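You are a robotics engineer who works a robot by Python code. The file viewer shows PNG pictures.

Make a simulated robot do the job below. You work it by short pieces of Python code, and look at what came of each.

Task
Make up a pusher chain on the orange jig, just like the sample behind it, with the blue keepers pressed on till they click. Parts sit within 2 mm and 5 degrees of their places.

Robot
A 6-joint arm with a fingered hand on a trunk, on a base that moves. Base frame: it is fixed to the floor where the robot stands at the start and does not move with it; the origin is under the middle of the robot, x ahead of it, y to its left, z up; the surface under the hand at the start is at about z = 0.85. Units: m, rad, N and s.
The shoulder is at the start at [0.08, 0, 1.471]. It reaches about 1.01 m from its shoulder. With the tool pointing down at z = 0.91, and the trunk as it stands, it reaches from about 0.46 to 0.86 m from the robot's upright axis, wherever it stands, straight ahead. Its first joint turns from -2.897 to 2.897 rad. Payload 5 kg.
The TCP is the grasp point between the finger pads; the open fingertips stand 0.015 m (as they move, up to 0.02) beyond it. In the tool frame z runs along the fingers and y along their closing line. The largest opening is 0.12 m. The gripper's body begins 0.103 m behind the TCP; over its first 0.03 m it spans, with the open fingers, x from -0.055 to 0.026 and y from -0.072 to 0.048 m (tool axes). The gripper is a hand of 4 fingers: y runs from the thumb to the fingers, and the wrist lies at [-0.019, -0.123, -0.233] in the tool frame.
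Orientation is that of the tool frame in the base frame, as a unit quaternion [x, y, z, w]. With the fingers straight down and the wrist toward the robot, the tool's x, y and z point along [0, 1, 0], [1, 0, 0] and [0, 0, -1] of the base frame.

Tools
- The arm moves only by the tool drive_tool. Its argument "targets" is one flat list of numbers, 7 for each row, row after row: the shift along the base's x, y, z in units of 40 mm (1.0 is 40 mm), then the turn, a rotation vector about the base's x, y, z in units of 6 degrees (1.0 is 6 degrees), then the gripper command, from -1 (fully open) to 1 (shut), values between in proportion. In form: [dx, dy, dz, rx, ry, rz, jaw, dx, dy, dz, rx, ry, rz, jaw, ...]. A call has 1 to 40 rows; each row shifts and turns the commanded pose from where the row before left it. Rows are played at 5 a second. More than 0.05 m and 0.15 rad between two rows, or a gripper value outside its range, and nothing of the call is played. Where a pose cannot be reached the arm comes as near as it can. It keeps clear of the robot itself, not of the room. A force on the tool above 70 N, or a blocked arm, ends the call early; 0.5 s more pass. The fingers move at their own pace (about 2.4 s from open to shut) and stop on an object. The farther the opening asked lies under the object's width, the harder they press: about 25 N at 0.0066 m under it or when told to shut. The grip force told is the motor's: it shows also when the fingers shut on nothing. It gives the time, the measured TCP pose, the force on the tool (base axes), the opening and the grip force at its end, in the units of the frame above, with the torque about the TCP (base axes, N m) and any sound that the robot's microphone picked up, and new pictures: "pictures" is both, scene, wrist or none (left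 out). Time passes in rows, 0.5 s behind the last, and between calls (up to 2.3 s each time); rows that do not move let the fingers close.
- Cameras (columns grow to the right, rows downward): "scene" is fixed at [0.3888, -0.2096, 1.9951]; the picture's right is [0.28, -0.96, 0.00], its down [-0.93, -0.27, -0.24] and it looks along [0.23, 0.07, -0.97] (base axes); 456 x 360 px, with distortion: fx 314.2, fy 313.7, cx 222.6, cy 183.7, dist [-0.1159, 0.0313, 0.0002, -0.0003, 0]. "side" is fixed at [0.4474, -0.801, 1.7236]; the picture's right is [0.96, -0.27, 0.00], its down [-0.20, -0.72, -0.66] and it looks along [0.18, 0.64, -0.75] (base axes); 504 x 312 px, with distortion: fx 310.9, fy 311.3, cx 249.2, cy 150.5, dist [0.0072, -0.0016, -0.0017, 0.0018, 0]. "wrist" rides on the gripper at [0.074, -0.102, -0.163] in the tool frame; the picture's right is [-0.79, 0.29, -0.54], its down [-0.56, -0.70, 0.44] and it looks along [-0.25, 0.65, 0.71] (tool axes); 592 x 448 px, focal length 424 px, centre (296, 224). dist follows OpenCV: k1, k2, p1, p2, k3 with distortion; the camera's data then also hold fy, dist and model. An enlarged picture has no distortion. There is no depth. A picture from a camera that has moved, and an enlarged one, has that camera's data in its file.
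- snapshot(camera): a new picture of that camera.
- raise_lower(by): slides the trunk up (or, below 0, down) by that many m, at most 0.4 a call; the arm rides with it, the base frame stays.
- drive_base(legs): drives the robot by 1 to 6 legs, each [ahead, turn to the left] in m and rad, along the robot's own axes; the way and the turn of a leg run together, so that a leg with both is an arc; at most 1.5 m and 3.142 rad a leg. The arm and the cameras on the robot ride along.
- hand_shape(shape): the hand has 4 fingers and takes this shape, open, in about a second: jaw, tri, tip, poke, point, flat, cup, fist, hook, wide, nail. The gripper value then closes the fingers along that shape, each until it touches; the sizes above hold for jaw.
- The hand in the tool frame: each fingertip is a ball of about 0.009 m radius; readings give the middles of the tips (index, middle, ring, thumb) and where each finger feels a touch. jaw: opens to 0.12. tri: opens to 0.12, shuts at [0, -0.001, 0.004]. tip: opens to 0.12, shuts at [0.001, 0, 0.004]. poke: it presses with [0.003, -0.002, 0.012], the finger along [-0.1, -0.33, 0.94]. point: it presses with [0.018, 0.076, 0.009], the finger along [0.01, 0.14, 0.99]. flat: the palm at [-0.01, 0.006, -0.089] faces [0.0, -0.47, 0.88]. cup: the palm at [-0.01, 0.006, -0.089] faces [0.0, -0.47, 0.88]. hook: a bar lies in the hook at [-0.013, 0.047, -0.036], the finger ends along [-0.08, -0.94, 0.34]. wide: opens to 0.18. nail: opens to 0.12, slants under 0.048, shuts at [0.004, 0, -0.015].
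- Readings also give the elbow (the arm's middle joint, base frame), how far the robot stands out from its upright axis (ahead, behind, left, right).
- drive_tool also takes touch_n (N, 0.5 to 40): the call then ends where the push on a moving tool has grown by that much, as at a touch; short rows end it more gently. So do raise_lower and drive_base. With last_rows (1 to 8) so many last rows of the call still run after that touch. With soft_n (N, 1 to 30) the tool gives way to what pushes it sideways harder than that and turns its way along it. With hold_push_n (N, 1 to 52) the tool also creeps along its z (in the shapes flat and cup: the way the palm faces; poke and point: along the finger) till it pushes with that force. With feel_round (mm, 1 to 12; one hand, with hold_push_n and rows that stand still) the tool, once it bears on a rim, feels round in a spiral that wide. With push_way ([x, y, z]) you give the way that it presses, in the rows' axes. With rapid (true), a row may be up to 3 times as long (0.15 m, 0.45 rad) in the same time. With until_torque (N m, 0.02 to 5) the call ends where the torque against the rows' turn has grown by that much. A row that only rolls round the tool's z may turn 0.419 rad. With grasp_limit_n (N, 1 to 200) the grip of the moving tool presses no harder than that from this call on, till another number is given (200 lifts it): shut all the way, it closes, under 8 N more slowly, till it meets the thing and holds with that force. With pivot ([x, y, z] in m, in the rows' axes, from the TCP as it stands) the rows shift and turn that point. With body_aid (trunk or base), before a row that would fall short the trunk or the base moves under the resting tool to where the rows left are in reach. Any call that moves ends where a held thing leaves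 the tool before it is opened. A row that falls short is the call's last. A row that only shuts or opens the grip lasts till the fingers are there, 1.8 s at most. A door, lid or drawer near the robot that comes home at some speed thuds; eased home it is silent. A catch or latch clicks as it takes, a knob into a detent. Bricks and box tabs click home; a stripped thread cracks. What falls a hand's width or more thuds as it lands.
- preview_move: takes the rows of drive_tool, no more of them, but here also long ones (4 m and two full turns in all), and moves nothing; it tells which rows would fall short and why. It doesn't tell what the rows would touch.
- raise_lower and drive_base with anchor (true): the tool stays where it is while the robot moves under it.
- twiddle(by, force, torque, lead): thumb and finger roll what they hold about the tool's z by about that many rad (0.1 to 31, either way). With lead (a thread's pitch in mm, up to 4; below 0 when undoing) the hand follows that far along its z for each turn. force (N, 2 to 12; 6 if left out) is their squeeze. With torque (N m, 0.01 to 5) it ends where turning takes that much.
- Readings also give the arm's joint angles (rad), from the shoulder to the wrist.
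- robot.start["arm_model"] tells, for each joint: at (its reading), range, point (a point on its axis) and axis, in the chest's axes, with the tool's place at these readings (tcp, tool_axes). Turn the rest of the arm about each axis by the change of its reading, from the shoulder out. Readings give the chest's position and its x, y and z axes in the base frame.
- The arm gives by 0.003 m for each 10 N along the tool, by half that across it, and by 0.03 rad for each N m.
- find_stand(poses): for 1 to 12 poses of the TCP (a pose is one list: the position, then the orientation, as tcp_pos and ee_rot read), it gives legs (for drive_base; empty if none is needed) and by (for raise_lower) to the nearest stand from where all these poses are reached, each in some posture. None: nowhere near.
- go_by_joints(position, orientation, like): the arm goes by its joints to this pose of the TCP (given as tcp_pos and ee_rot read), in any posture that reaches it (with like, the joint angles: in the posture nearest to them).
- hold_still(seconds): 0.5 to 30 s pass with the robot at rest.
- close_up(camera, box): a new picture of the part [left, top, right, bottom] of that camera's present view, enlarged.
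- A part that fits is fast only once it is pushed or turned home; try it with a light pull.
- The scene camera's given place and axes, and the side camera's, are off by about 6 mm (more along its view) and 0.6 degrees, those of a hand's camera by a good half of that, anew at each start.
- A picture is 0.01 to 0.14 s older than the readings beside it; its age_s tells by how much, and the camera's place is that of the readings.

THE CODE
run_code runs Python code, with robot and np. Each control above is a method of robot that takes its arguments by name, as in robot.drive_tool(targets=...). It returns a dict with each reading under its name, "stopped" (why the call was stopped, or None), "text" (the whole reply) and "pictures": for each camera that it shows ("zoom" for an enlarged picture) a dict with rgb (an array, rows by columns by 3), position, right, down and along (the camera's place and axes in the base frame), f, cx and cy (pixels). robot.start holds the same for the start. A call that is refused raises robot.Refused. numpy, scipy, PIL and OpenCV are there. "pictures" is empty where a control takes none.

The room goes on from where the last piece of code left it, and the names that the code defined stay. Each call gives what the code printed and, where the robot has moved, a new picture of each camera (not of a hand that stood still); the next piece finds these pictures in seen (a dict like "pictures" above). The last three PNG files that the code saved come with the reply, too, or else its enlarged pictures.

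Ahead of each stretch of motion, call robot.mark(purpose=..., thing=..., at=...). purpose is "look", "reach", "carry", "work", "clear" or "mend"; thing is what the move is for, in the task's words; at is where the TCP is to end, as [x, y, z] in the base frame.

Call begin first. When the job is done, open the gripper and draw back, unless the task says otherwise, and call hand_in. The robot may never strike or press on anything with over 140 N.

Request:
begin()

```text
The code runs in /workdir/runs/start0.
clock: 0.0
tcp_pos: [0.7095, -0.083, 1.1243]
ee_rot: [0.707, 0.707, 0.0, 0.0]
contact_force: [0.2, 0.1, 0.9]
moment: [0.03, 0.02, -0.01]
grip_width: 0.1195
gripper_force: 0.1
shape: jaw
fingertips: [[0.008, 0.0684, 0.0041], [-0.0143, 0.069, 0.0048], [-0.0352, 0.069, -0.0002], [0.0004, -0.0687, 0.002]]
joint angles: [0.201, 0.559, 0.0, 1.794, 0.122, -1.716, -0.143]
elbow: [0.3239, -0.0511, 1.1461]
trunk travel left (down, up): [-0.75, 0.09]
robot x, y, heading: [0.0043, 0.0006, 0.004]
stands out: [0.802, 0.296, 0.338, 0.338]
chest position: [-0.0002, -0.0008, 1.4701]
chest axes: [[1.0, 0.0, -0.0001], [0.0, 1.0, 0.0], [0.0001, 0.0, 1.0]]
at 0 s; pictures: scene, wrist, side
```

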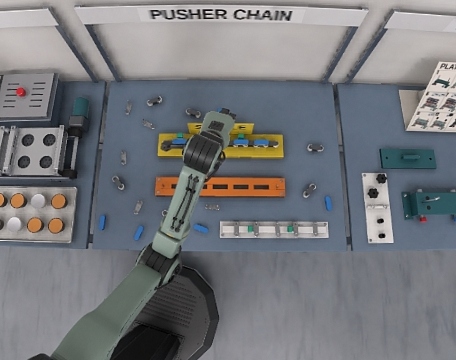

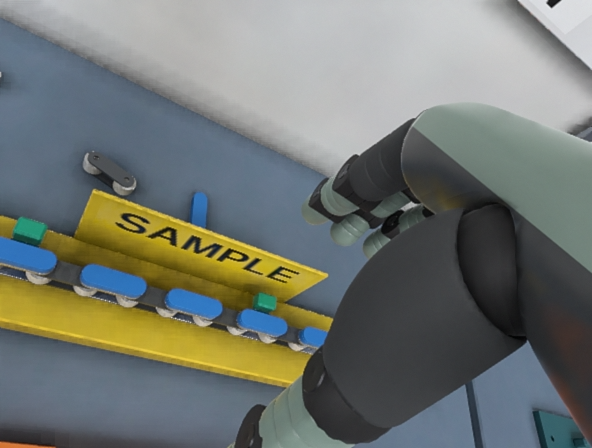

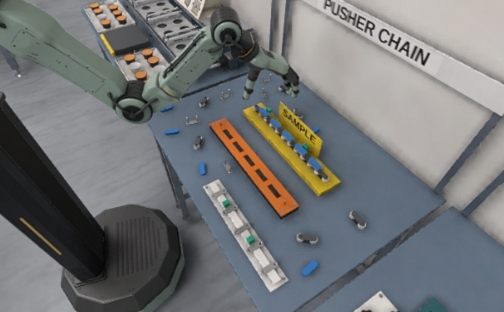

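```python
import numpy as np, cv2
from PIL import Image
print(robot.start.keys())
print(robot.start['arm_model'])
for k,p in robot.start['pictures'].items():
    print(k,{a:b for a,b in p.items() if a!='rgb'})
def save(p,n,s=1):
    im=Image.fromarray(np.asarray(p['rgb']).astype(np.uint8))
    if s!=1: im=im.resize((int(im.width*s),int(im.height*s)),Image.LANCZOS)
    im.save(n)
r=robot.close_up(camera='scene',box=[85,70,350,260])
print(r['text'])
p=r['pictures']['zoom'];print(p['rgb'].shape,{a:b for a,b in p.items() if a!='rgb'})
save(p,'a.png')
r=robot.close_up(camera='side',box=[140,60,400,310])
p=r['pictures']['zoom'];print(p['rgb'].shape,{a:b for a,b in p.items() if a!='rgb'})
save(p,'b.png')
```

```text
dict_keys(['stopped', 'text', 'clock', 'tcp_pos', 'ee_rot', 'contact_force', 'moment', 'grip_width', 'gripper_force', 'shape', 'fingertips', 'joint angles', 'elbow', 'trunk travel left (down, up)', 'robot x, y, heading', 'stands out', 'chest position', 'chest axes', 'pictures', 'arm_model'])
{'at': [0.20141, 0.55885, 0.0, 1.7935, 0.12182, -1.71531, -0.14399], 'range': [[-2.86234, 2.86234], [-1.15192, 2.16421], [0.0, 0.0], [0.03491, 2.56563], [-2.86234, 2.86234], [-2.00713, 2.00713], [-3.00197, 3.00197]], 'point': [[0.0798, 0.0001, 0.1051], [0.0799, 0.0001, 0.0001], [0.1433, -0.0129, -0.1035], [0.3235, -0.0497, -0.3245], [0.4259, -0.0706, -0.2754], [0.5866, -0.1034, -0.1126], [0.6287, -0.1034, -0.1685]], 'axis': [[0.0001, 0.0, -1.0], [-0.2001, -0.9798, 0.0], [0.0, 0.0, 0.0], [-0.2001, -0.9798, 0.0], [0.6954, -0.142, 0.7045], [-0.1147, -0.9896, -0.0862], [0.6019, -0.0002, -0.7986]], 'slides': [False, False, False, False, False, False, False], 'tcp': [0.7096, -0.084, -0.3455], 'tool_axes': [[0.0001, 1.0, -0.0001], [1.0, -0.0001, 0.0001], [0.0001, -0.0001, -1.0]]}
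scene {'position': array([ 0.3888, -0.2096,  1.9951]), 'right': array([ 0.2791, -0.9603,  0.    ]), 'down': array([-0.9323, -0.2709, -0.2397]), 'along': array([ 0.2302,  0.0669, -0.9709]), 'f': 314.2, 'cx': 222.6, 'cy': 183.7, 'fy': 313.7, 'dist': array([-0.1159,  0.0313,  0.0002, -0.0003,  0.    ]), 'model': 'radial', 'age_s': 0.109}
wrist {'position': array([ 0.6071, -0.0097,  1.2884]), 'right': array([ 0.2889, -0.7889,  0.5423]), 'down': array([-0.7004, -0.5603, -0.442 ]), 'along': array([ 0.6527, -0.2521, -0.7145]), 'f': 424.4, 'cx': 296.0, 'cy': 224.0, 'age_s': 0.029}
side {'position': array([ 0.4474, -0.801 ,  1.7236]), 'right': array([ 0.9636, -0.2672,  0.    ]), 'down': array([-0.2005, -0.7232, -0.6609]), 'along': array([ 0.1766,  0.6369, -0.7505]), 'f': 310.9, 'cx': 249.2, 'cy': 150.5, 'fy': 311.3, 'dist': array([ 0.0072, -0.0016, -0.0017,  0.0018,  0.    ]), 'model': 'radial', 'age_s': 0.076}
1.66 times; it has an f, cx and cy of its own
(360, 456, 3) {'position': array([ 0.3888, -0.2096,  1.9951]), 'right': array([ 0.2791, -0.9603,  0.    ]), 'down': array([-0.9323, -0.2709, -0.2397]), 'along': array([ 0.2302,  0.0669, -0.9709]), 'f': 521.5, 'cx': 236.9, 'cy': 212.6, 'age_s': 0.109}
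(313, 504, 3) {'position': array([ 0.4474, -0.801 ,  1.7236]), 'right': array([ 0.9636, -0.2672,  0.    ]), 'down': array([-0.2005, -0.7232, -0.6609]), 'along': array([ 0.1766,  0.6369, -0.7505]), 'f': 389.2, 'cx': 226.4, 'cy': 112.7, 'age_s': 0.076}
at 0 s; pictures: a.png, b.png
```

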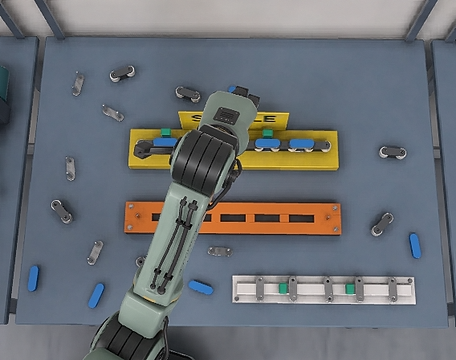

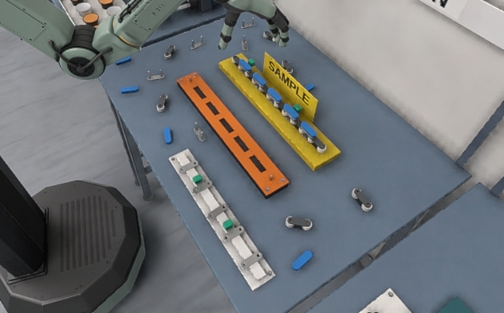

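```python
Z={}
def cu(cam,box,n,s=2):
    r=robot.close_up(camera=cam,box=box)
    p=r['pictures']['zoom'];Z[n]=p
    save(p,n+'.png',s);print(n,r['text'][:80],p['rgb'].shape,p['f'],p['cx'],p['cy'])
    return p
cu('scene',[215,115,291,175],'s1')
cu('scene',[150,115,226,175],'s2')
cu('side',[240,95,340,195],'s3')
```

```text
s1 5.91 times; it has an f, cx and cy of its own (360, 456, 3) 1855.9 45.9 410.9
s2 5.90 times; it has an f, cx and cy of its own (360, 456, 3) 1853.1 434.5 410.9
s3 3.13 times; it has an f, cx and cy of its own (313, 504, 3) 973.8 124.5 173.3
at 0 s; pictures: s1.png, s2.png, s3.png
```

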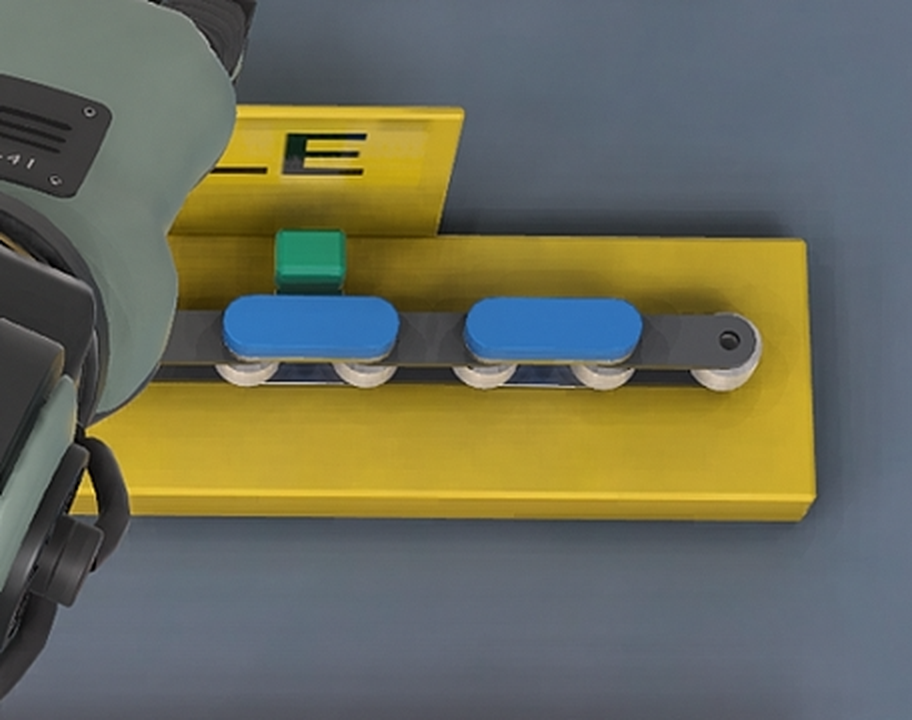

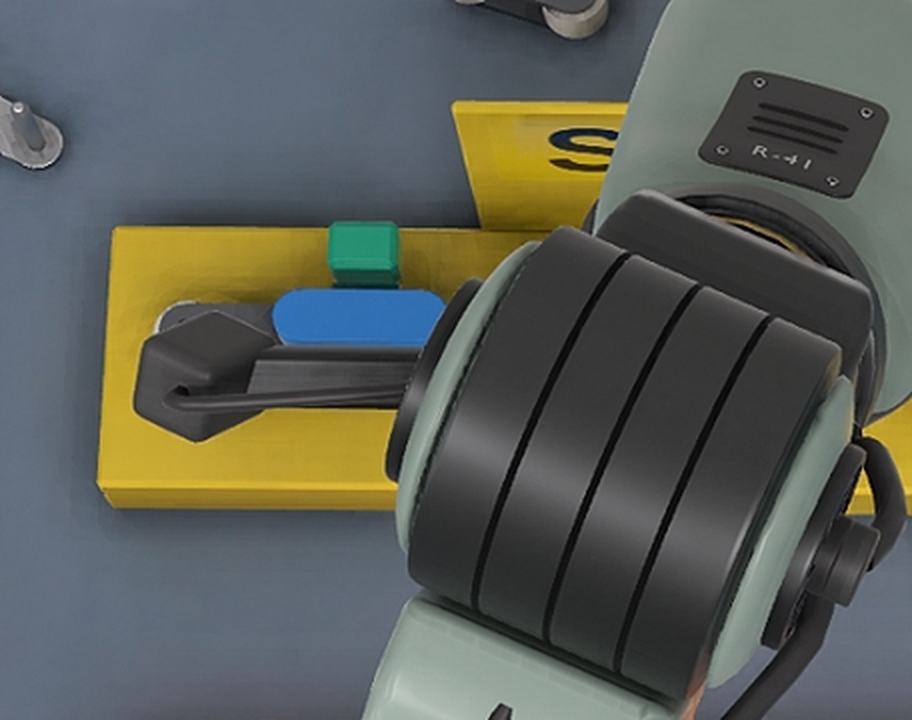

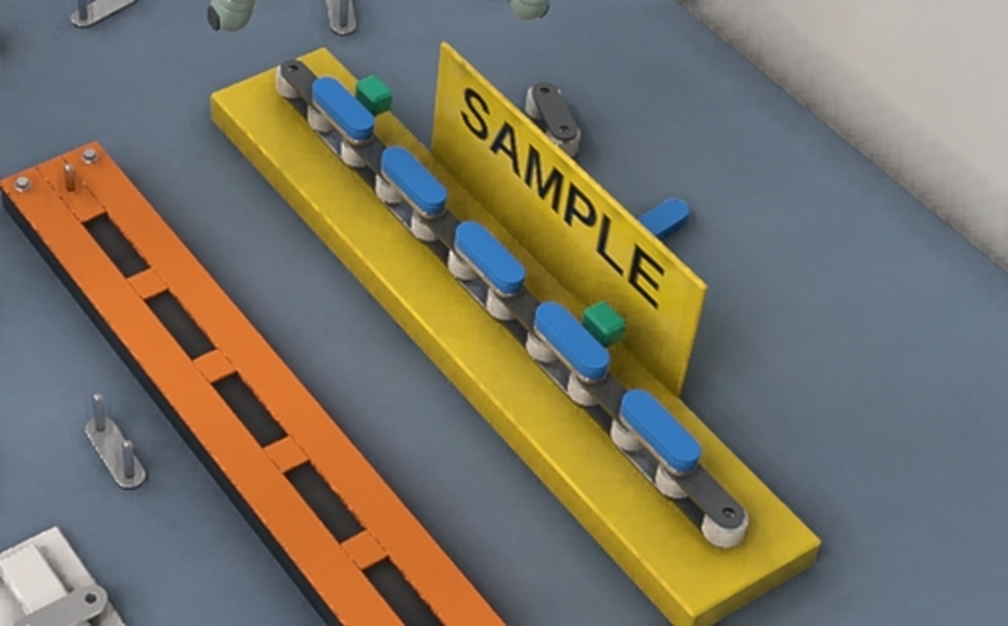

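```python
cu('scene',[215,195,291,255],'r1')
cu('scene',[265,195,341,255],'r2')
cu('side',[195,170,295,300],'r3')
```

```text
r1 5.91 times; it has an f, cx and cy of its own (360, 456, 3) 1855.9 45.9 -67.0
r2 5.80 times; it has an f, cx and cy of its own (360, 456, 3) 1821.7 -246.5 -64.8
r3 2.40 times; it has an f, cx and cy of its own (313, 504, 3) 747.3 262.2 -46.8
at 0 s; pictures: r1.png, r2.png, r3.png
```

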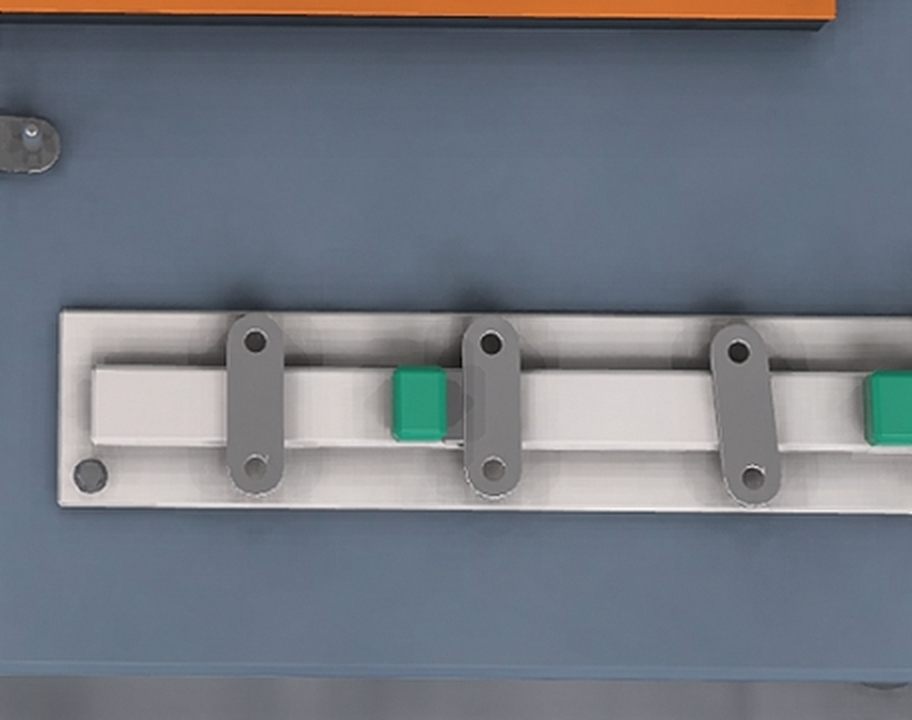

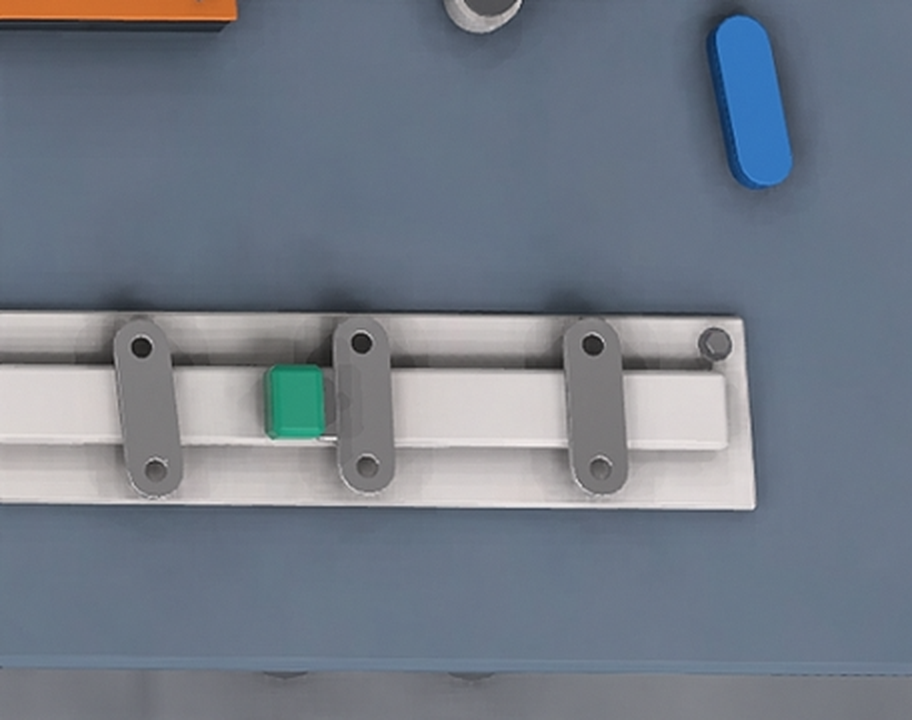

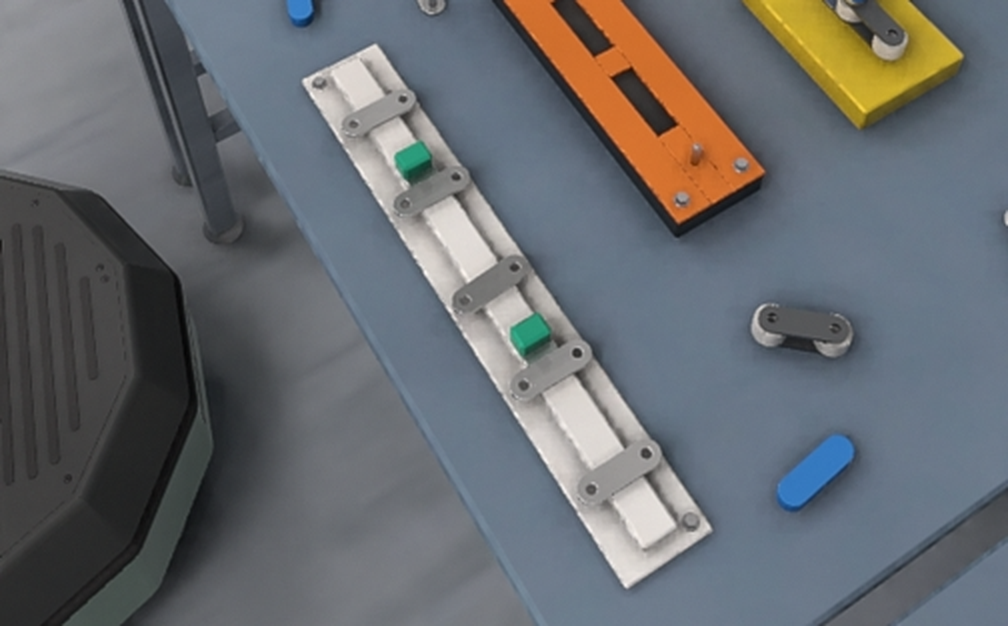

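```python
cu('scene',[215,160,291,220],'j1')
cu('scene',[148,160,224,220],'j2')
cu('side',[195,110,305,225],'j3')
```

```text
j1 5.94 times; it has an f, cx and cy of its own (360, 456, 3) 1867.0 45.9 142.1
j2 5.94 times; it has an f, cx and cy of its own (360, 456, 3) 1867.0 447.3 142.1
j3 2.72 times; it has an f, cx and cy of its own (313, 504, 3) 845.6 249.8 109.8
at 0 s; pictures: j1.png, j2.png, j3.png
```

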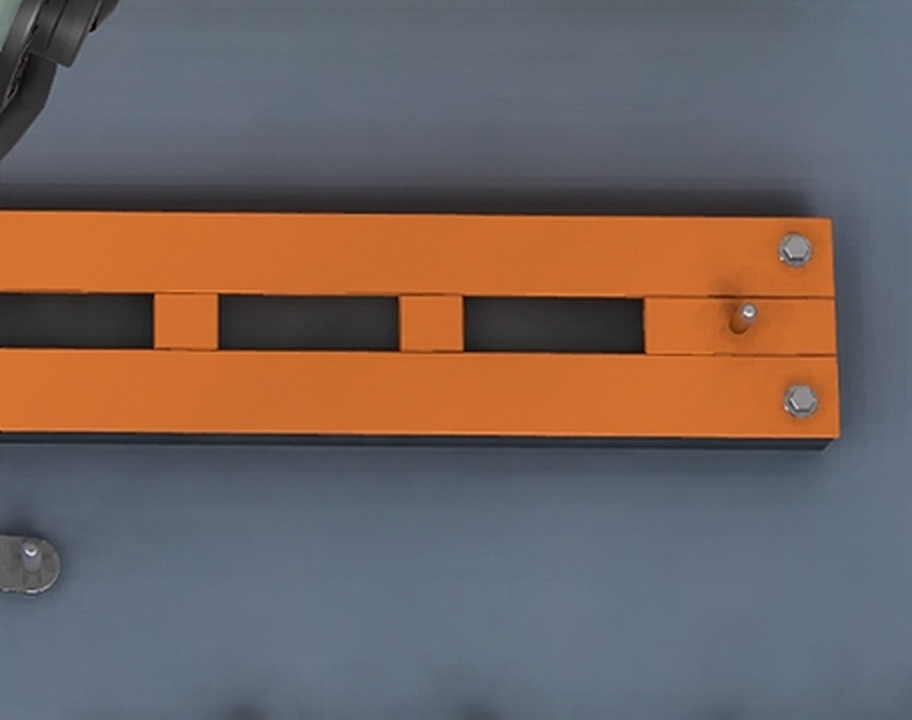

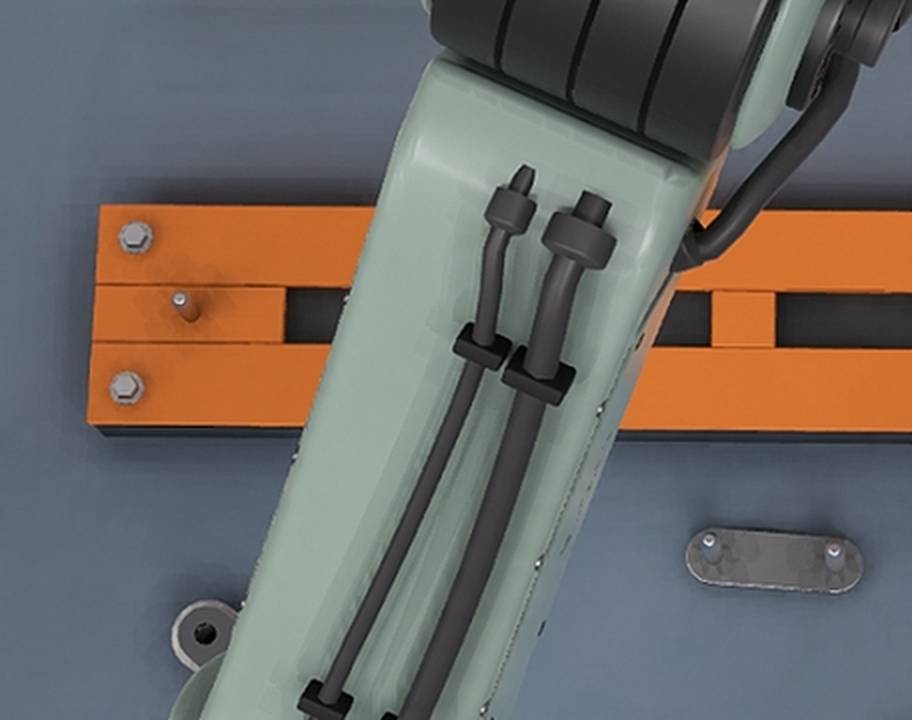

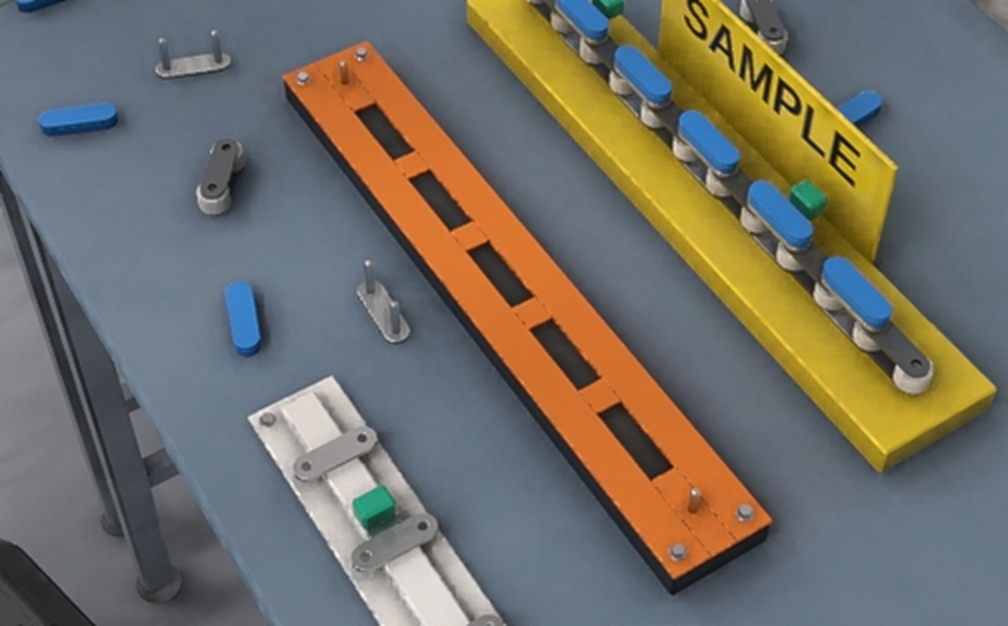

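```python
cu('scene',[110,85,186,145],'l1')
cu('scene',[92,140,168,200],'l2')
cu('scene',[92,190,168,250],'l3')
```

```text
l1 5.74 times; it has an f, cx and cy of its own (360, 456, 3) 1804.9 665.4 582.8
l2 5.80 times; it has an f, cx and cy of its own (360, 456, 3) 1821.7 773.7 261.1
l3 5.77 times; it has an f, cx and cy of its own (360, 456, 3) 1813.3 772.3 -34.9
at 0 s; pictures: l1.png, l2.png, l3.png
```

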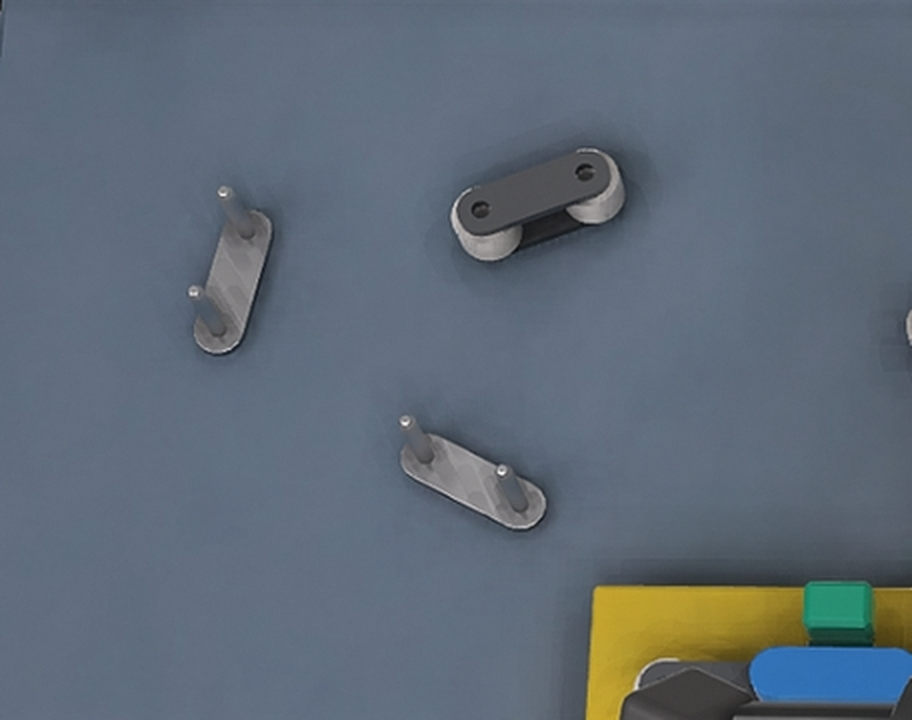

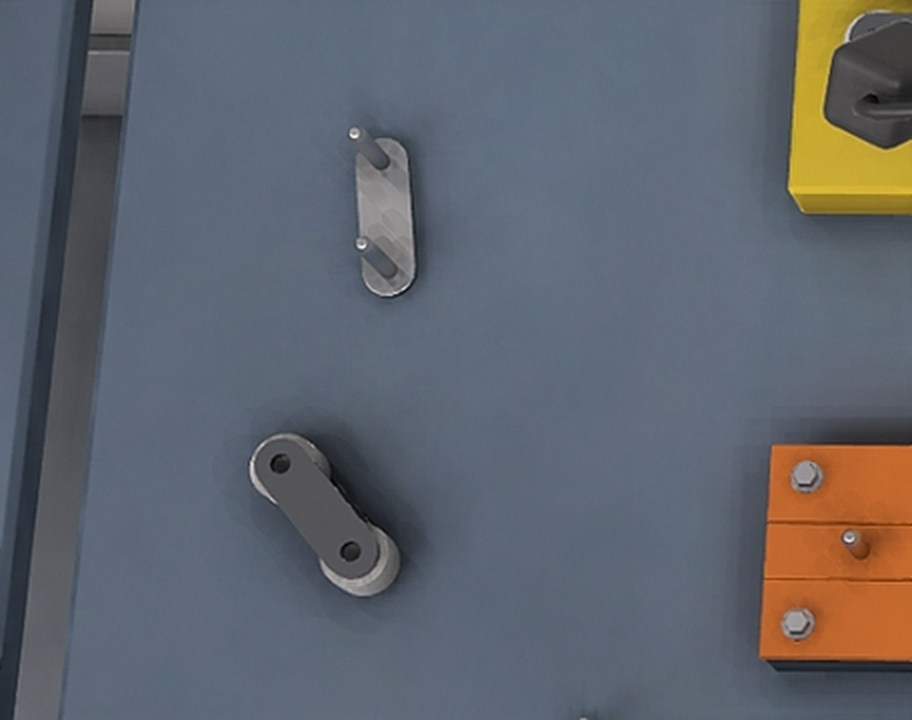

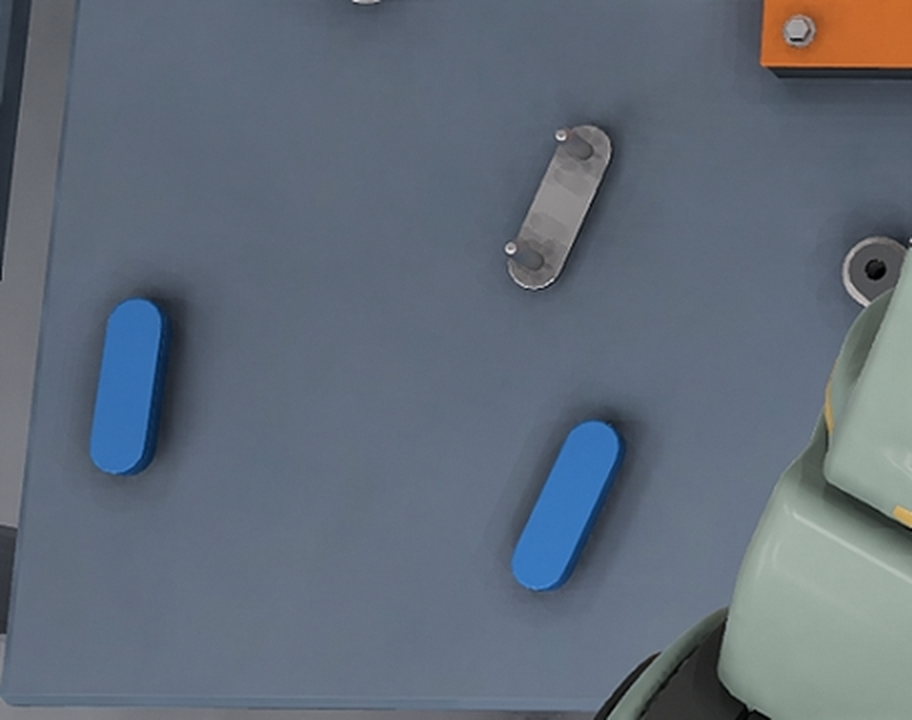

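```python
cu('side',[275,135,345,195],'t1')
cu('wrist',[0,190,200,340],'t2',1.6)
cu('wrist',[150,240,350,390],'t3',1.6)
```

```text
t1 5.22 times; it has an f, cx and cy of its own (313, 504, 3) 1622.1 -64.6 80.5
t2 2.96 times; it has an f, cx and cy of its own (448, 592, 3) 1256.1 876.2 102.6
t3 2.96 times; it has an f, cx and cy of its own (448, 592, 3) 1256.1 432.2 -45.4
at 0 s; pictures: t1.png, t2.png, t3.png
```

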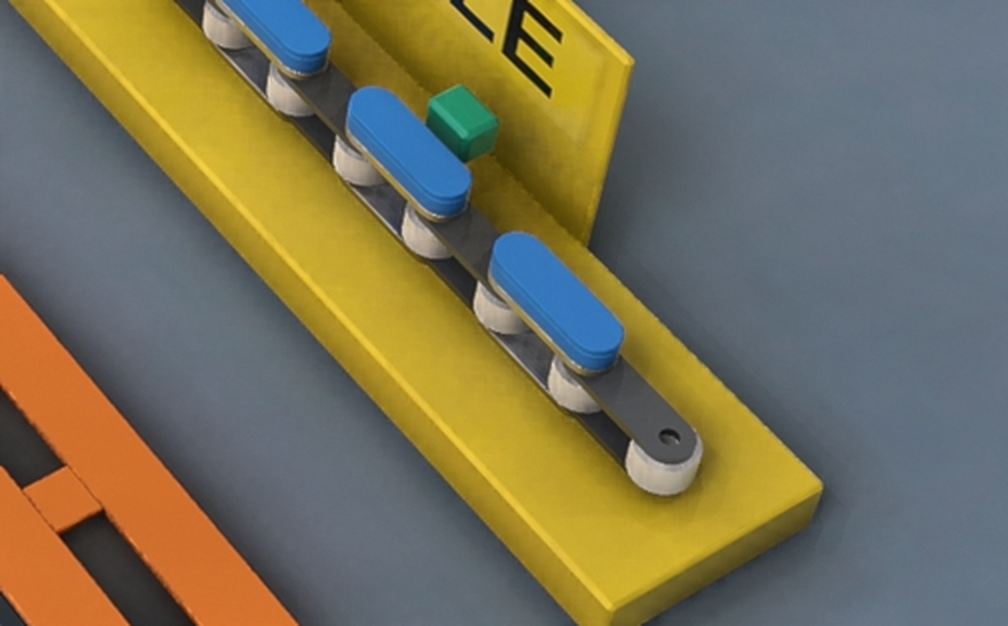

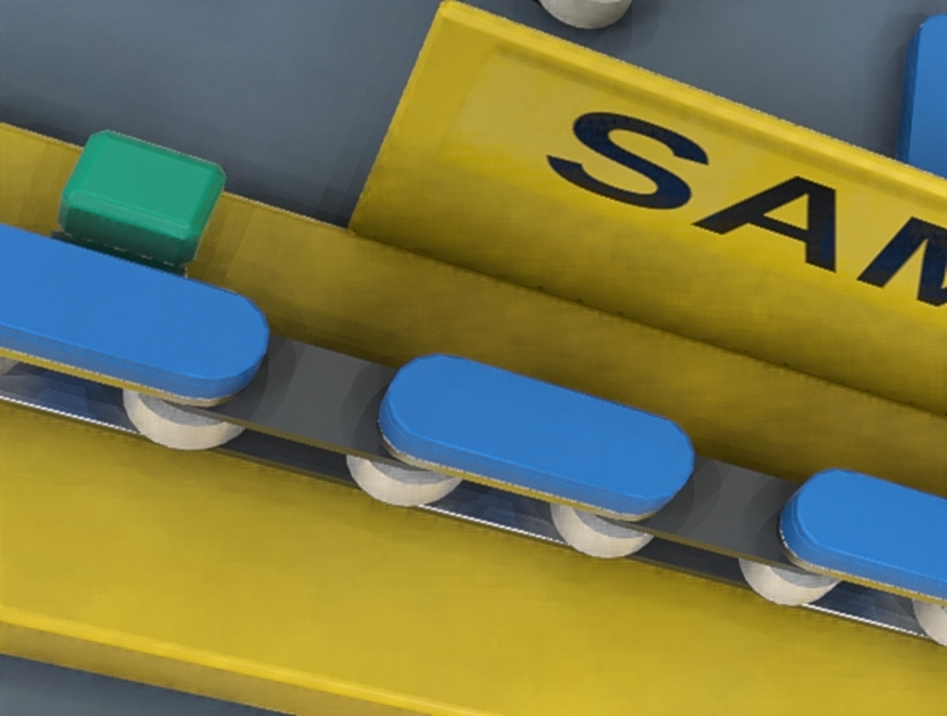

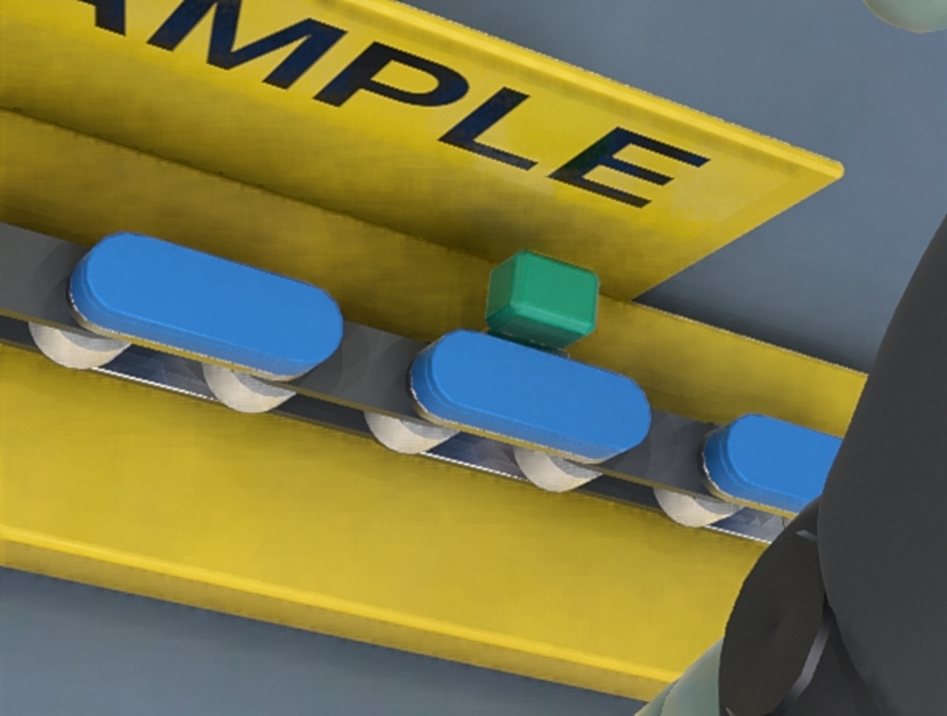

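```python
cu('side',[160,100,244,152],'u1')
cu('side',[190,140,274,192],'u2')
cu('side',[285,200,375,285],'u3')
```

```text
u1 6.00 times; it has an f, cx and cy of its own (313, 504, 3) 1865.0 535.3 302.5
u2 6.00 times; it has an f, cx and cy of its own (313, 504, 3) 1865.0 355.3 63.2
u3 3.68 times; it has an f, cx and cy of its own (313, 504, 3) 1144.4 -44.5 -182.1
at 0 s; pictures: u1.png, u2.png, u3.png
```

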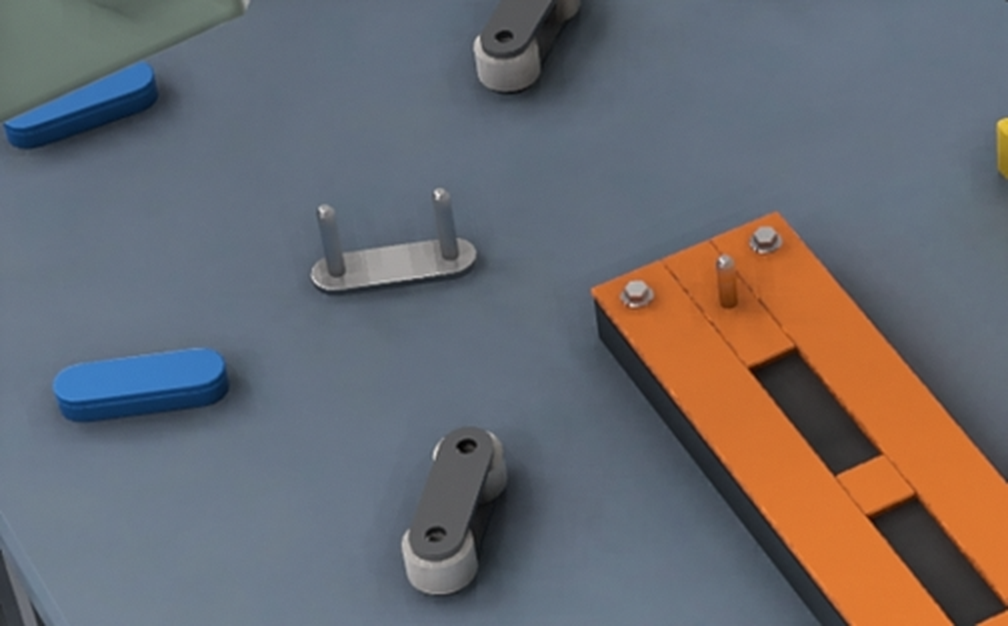

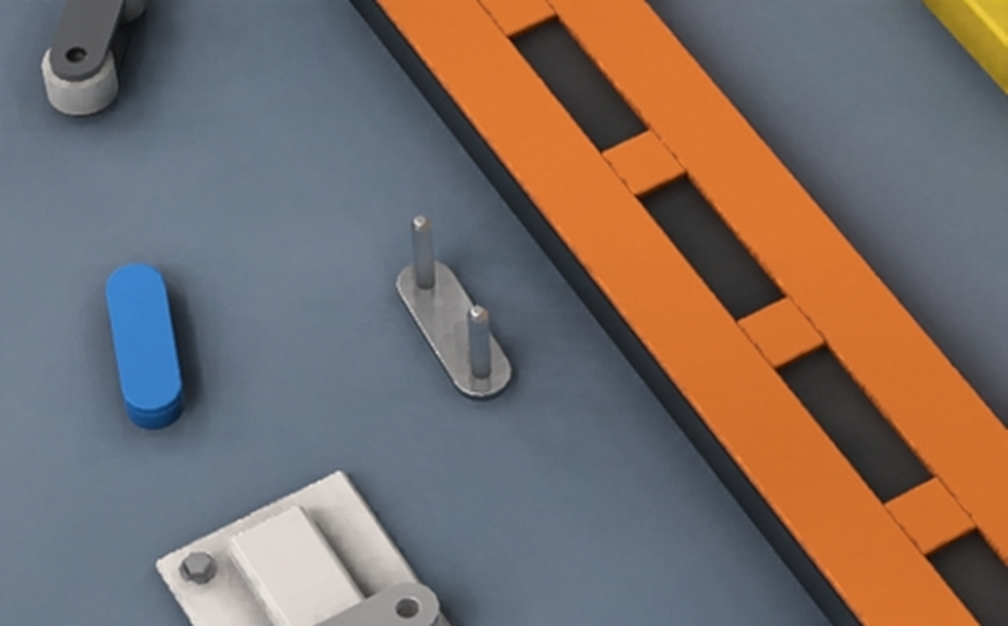

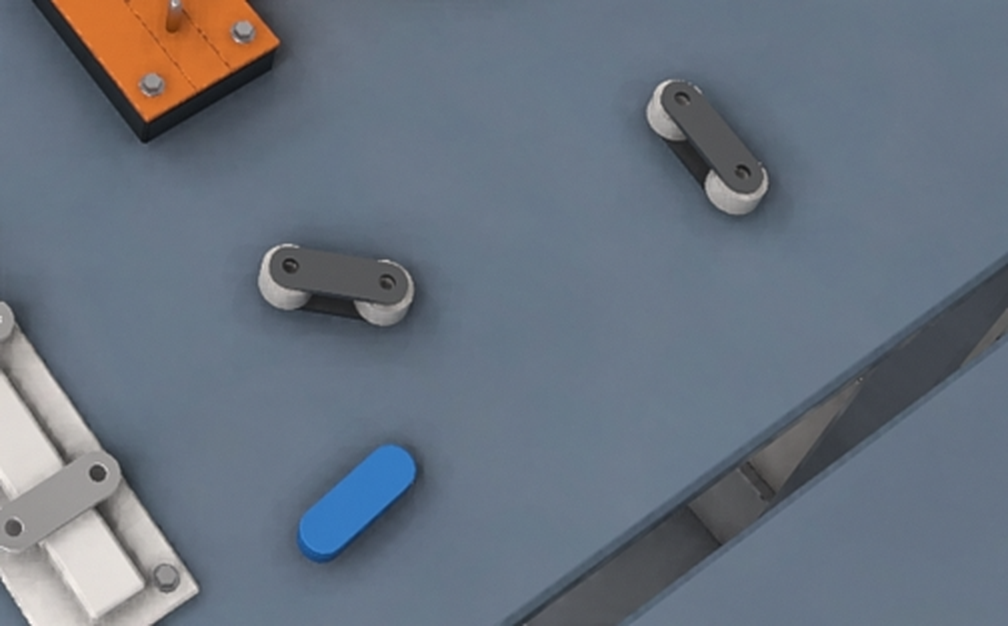

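```python
import time
from scipy.spatial.transform import Rotation as Rot
from scipy.optimize import least_squares
np.set_printoptions(precision=4,suppress=True,linewidth=160)
def camR(p):
    R=np.array([p['right'],p['down'],p['along']],float).T
    U,_,V=np.linalg.svd(R);return U@V
def ray0(p,u,v):
    d=camR(p)@np.array([(u-p['cx'])/p['f'],(v-p['cy'])/p['f'],1]);return np.array(p['position']),d/np.linalg.norm(d)
def tri(rays):
    A=np.zeros((3,3));b=np.zeros(3)
    for o,d in rays:
        M=np.eye(3)-np.outer(d,d);A+=M;b+=M@o
    X=np.linalg.solve(A,b)
    return X,[np.linalg.norm(np.cross(X-o,d)) for o,d in rays]
man={'jpinL':[('j2',180,299),('u1',725,259)],
'jpinR':[('j1',748,312),('j3',695,492)],
'jcFL':[('j2',100,205),('u1',778,212)],'jcNL':[('j2',88,424),('u1',592,290)],
'jcFR':[('j1',832,218),('u3',280,43)],'jcNR':[('j1',840,436),('u3',146,123)],
'pA1':[('j2',709,541),('u2',420,220)],'pA2':[('j2',834,551),('u2',478,311)],
'pB1':[('l3',511,248),('u1',325,210)],'pB2':[('l3',561,135),('u1',441,192)],
'tp5a':[('r2',592,345),('u3',97,472)],'tp5b':[('r2',599,468),('u3',13,527)],
'tp1a':[('r1',255,341),('u2',407,607)],
'rk':[('r1',62,309),('u2',341,471)],
'shole':[('s1',730,340),('t1',669,437)],
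'signR':[('s1',463,108),('t1',633,62)],
'rl':[('l2',350,551),('u1',504,37)],
'rl2':[('j2',205,634),('u1',467,446)],
}
for k,o in man.items():
    X,e=tri([ray0(Z[n],u/2,v/2) for n,u,v in o]);print(k,X,np.round(e,4))
cu('side',[225,60,309,112],'v1')
cu('side',[185,70,269,122],'v2')
cu('scene',[165,90,241,150],'v3')
```

```text
jpinL [0.579  0.0714 0.8996] [0.0049 0.0049]
jpinR [ 0.6959 -0.3271  0.8943] [0.001 0.001]
jcFL [0.6038 0.1099 0.8798] [0.005 0.005]
jcNL [0.5375 0.0911 0.8783] [0.0051 0.0051]
jcFR [ 0.7375 -0.3469  0.8763] [0.0009 0.0009]
jcNR [ 0.6714 -0.3658  0.8725] [0.0015 0.0015]
pA1 [ 0.5563 -0.1019  0.8858] [0.0035 0.0035]
pA2 [ 0.5646 -0.1388  0.8846] [0.003 0.003]
pB1 [0.4598 0.1441 0.886 ] [0.0061 0.0061]
pB2 [0.4977 0.141  0.8874] [0.0057 0.0057]
tp5a [ 0.6051 -0.4968  0.8638] [0.0003 0.0003]
tp5b [ 0.5689 -0.5073  0.8617] [0.0005 0.0005]
tp1a [ 0.5245 -0.221   0.8671] [0.003 0.003]
rk [ 0.5182 -0.1616  0.8545] [0.0038 0.0038]
shole [ 0.8516 -0.2827  0.9034] [0.0008 0.0008]
signR [ 0.8725 -0.1839  0.9682] [0.0017 0.0017]
rl [0.533  0.227  0.8766] [0.0065 0.0065]
rl2 [0.4869 0.0372 0.8729] [0.0051 0.0051]
v1 6.01 times; it has an f, cx and cy of its own (313, 504, 3) 1868.7 145.3 542.8
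v2 6.00 times; it has an f, cx and cy of its own (313, 504, 3) 1865.0 385.2 482.2
v3 5.85 times; it has an f, cx and cy of its own (360, 456, 3) 1839.5 344.6 557.5
at 0 s; pictures: v1.png, v2.png, v3.png
```

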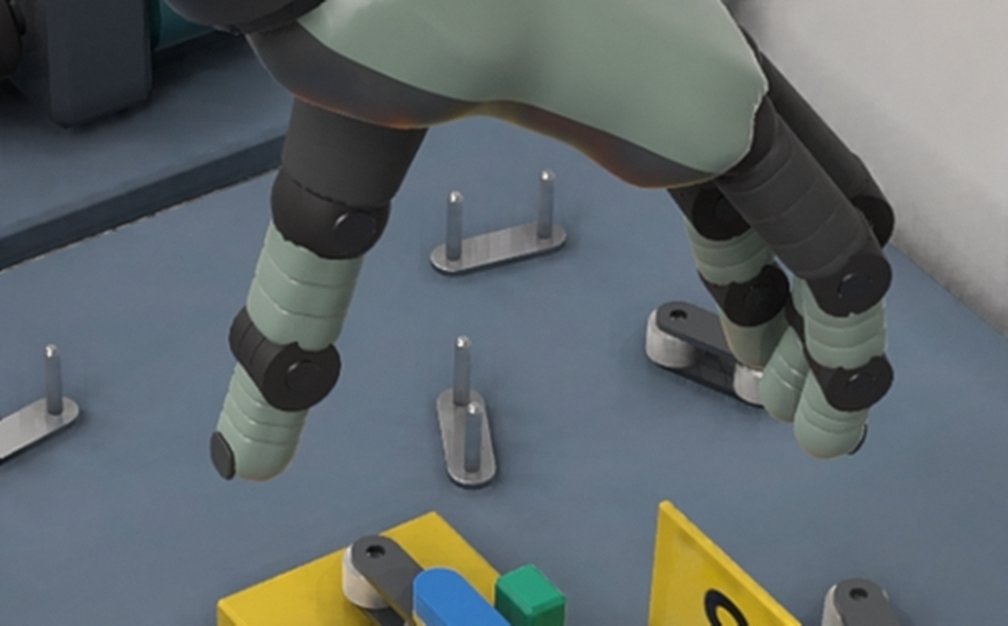

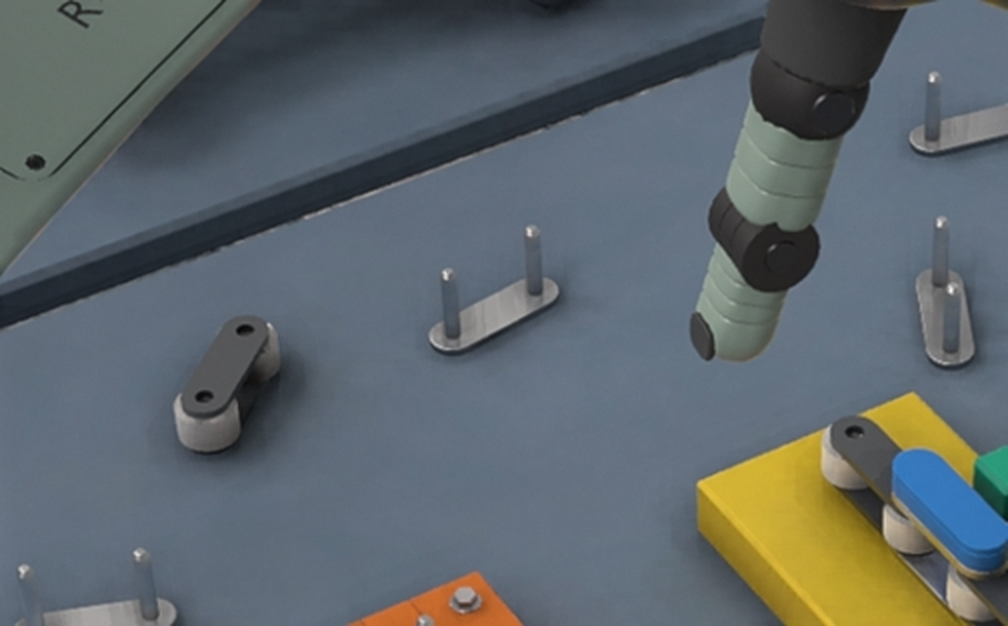

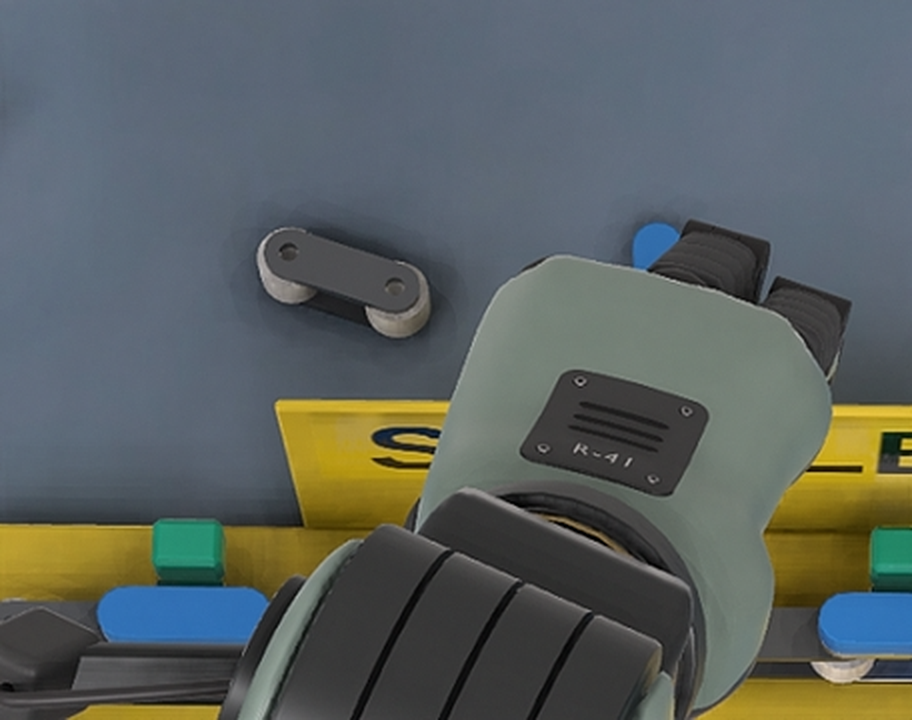

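```python
cu('wrist',[60,130,160,205],'w1',1.6)
cu('wrist',[255,250,355,325],'w2',1.6)
cu('side',[255,80,339,132],'w3')
```

```text
w1 5.92 times; it has an f, cx and cy of its own (448, 592, 3) 2512.2 1397.1 558.5
w2 5.92 times; it has an f, cx and cy of its own (448, 592, 3) 2512.2 242.7 -151.9
w3 6.01 times; it has an f, cx and cy of its own (313, 504, 3) 1868.7 -34.6 422.7
at 0 s; pictures: w1.png, w2.png, w3.png
```

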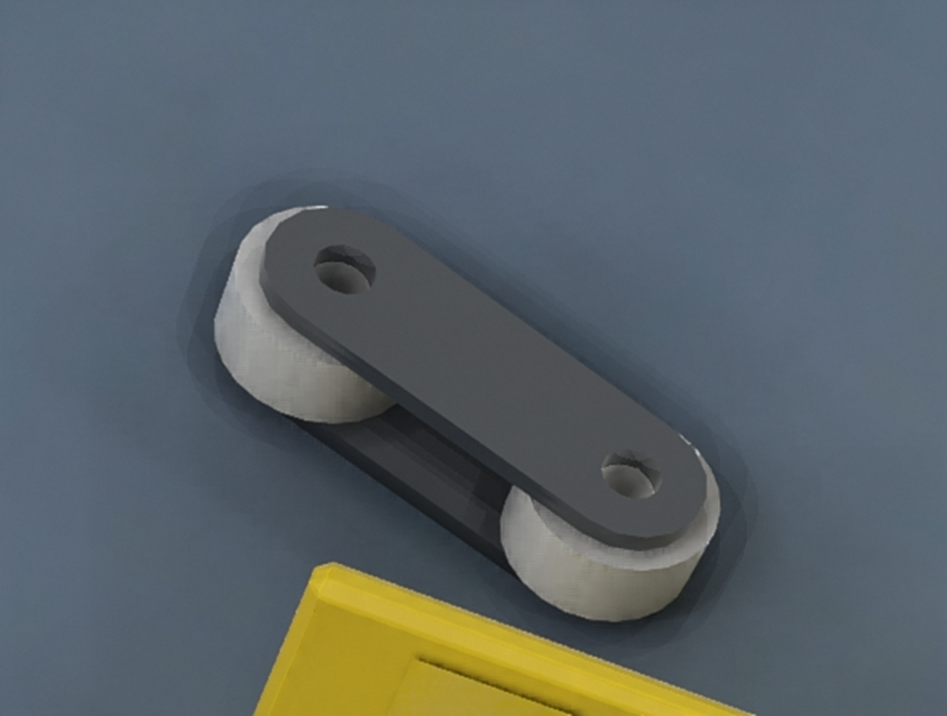

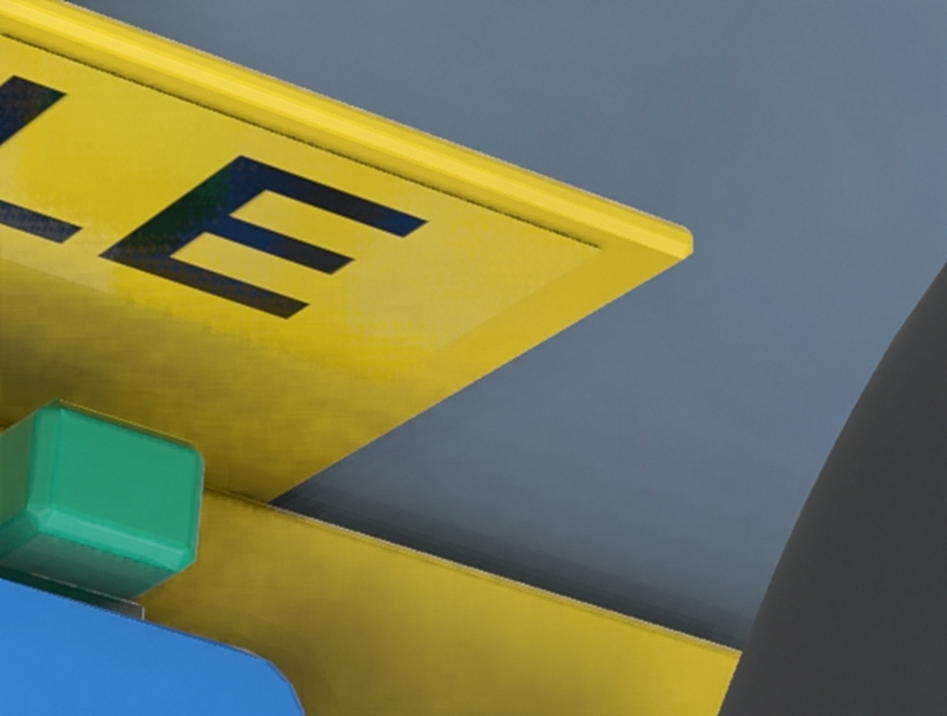

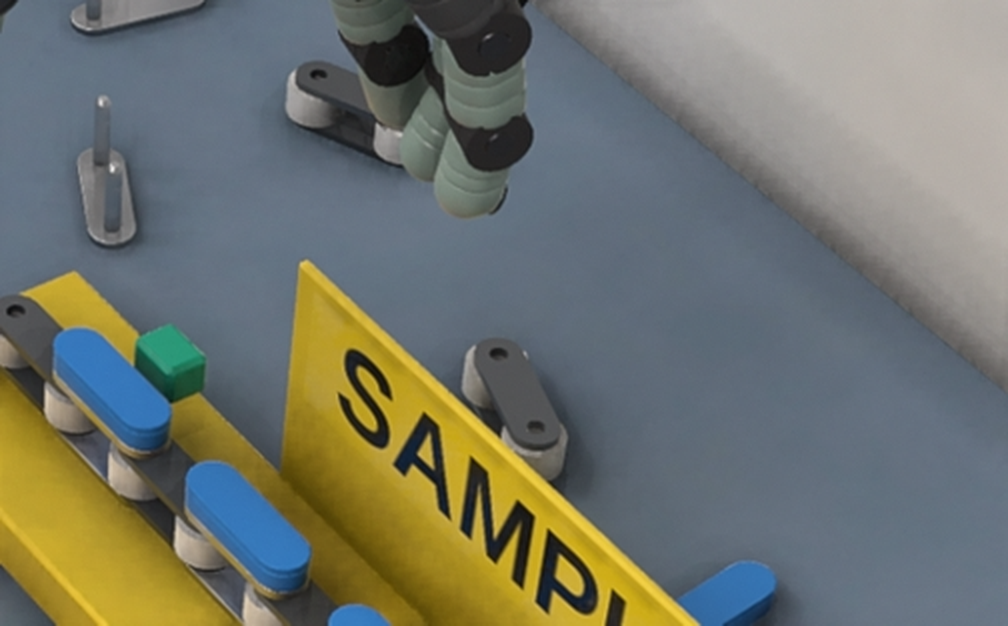

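```python
cu('scene',[275,130,351,200],'x1')
cu('side',[215,190,299,242],'x2')
cu('wrist',[290,180,420,278],'x3',1.6)
```

```text
x1 5.01 times; it has an f, cx and cy of its own (360, 456, 3) 1574.7 -233.2 276.0
x2 6.00 times; it has an f, cx and cy of its own (313, 504, 3) 1865.0 205.3 -236.6
x3 4.55 times; it has an f, cx and cy of its own (448, 592, 3) 1932.4 27.3 201.2
at 0 s; pictures: x1.png, x2.png, x3.png
```

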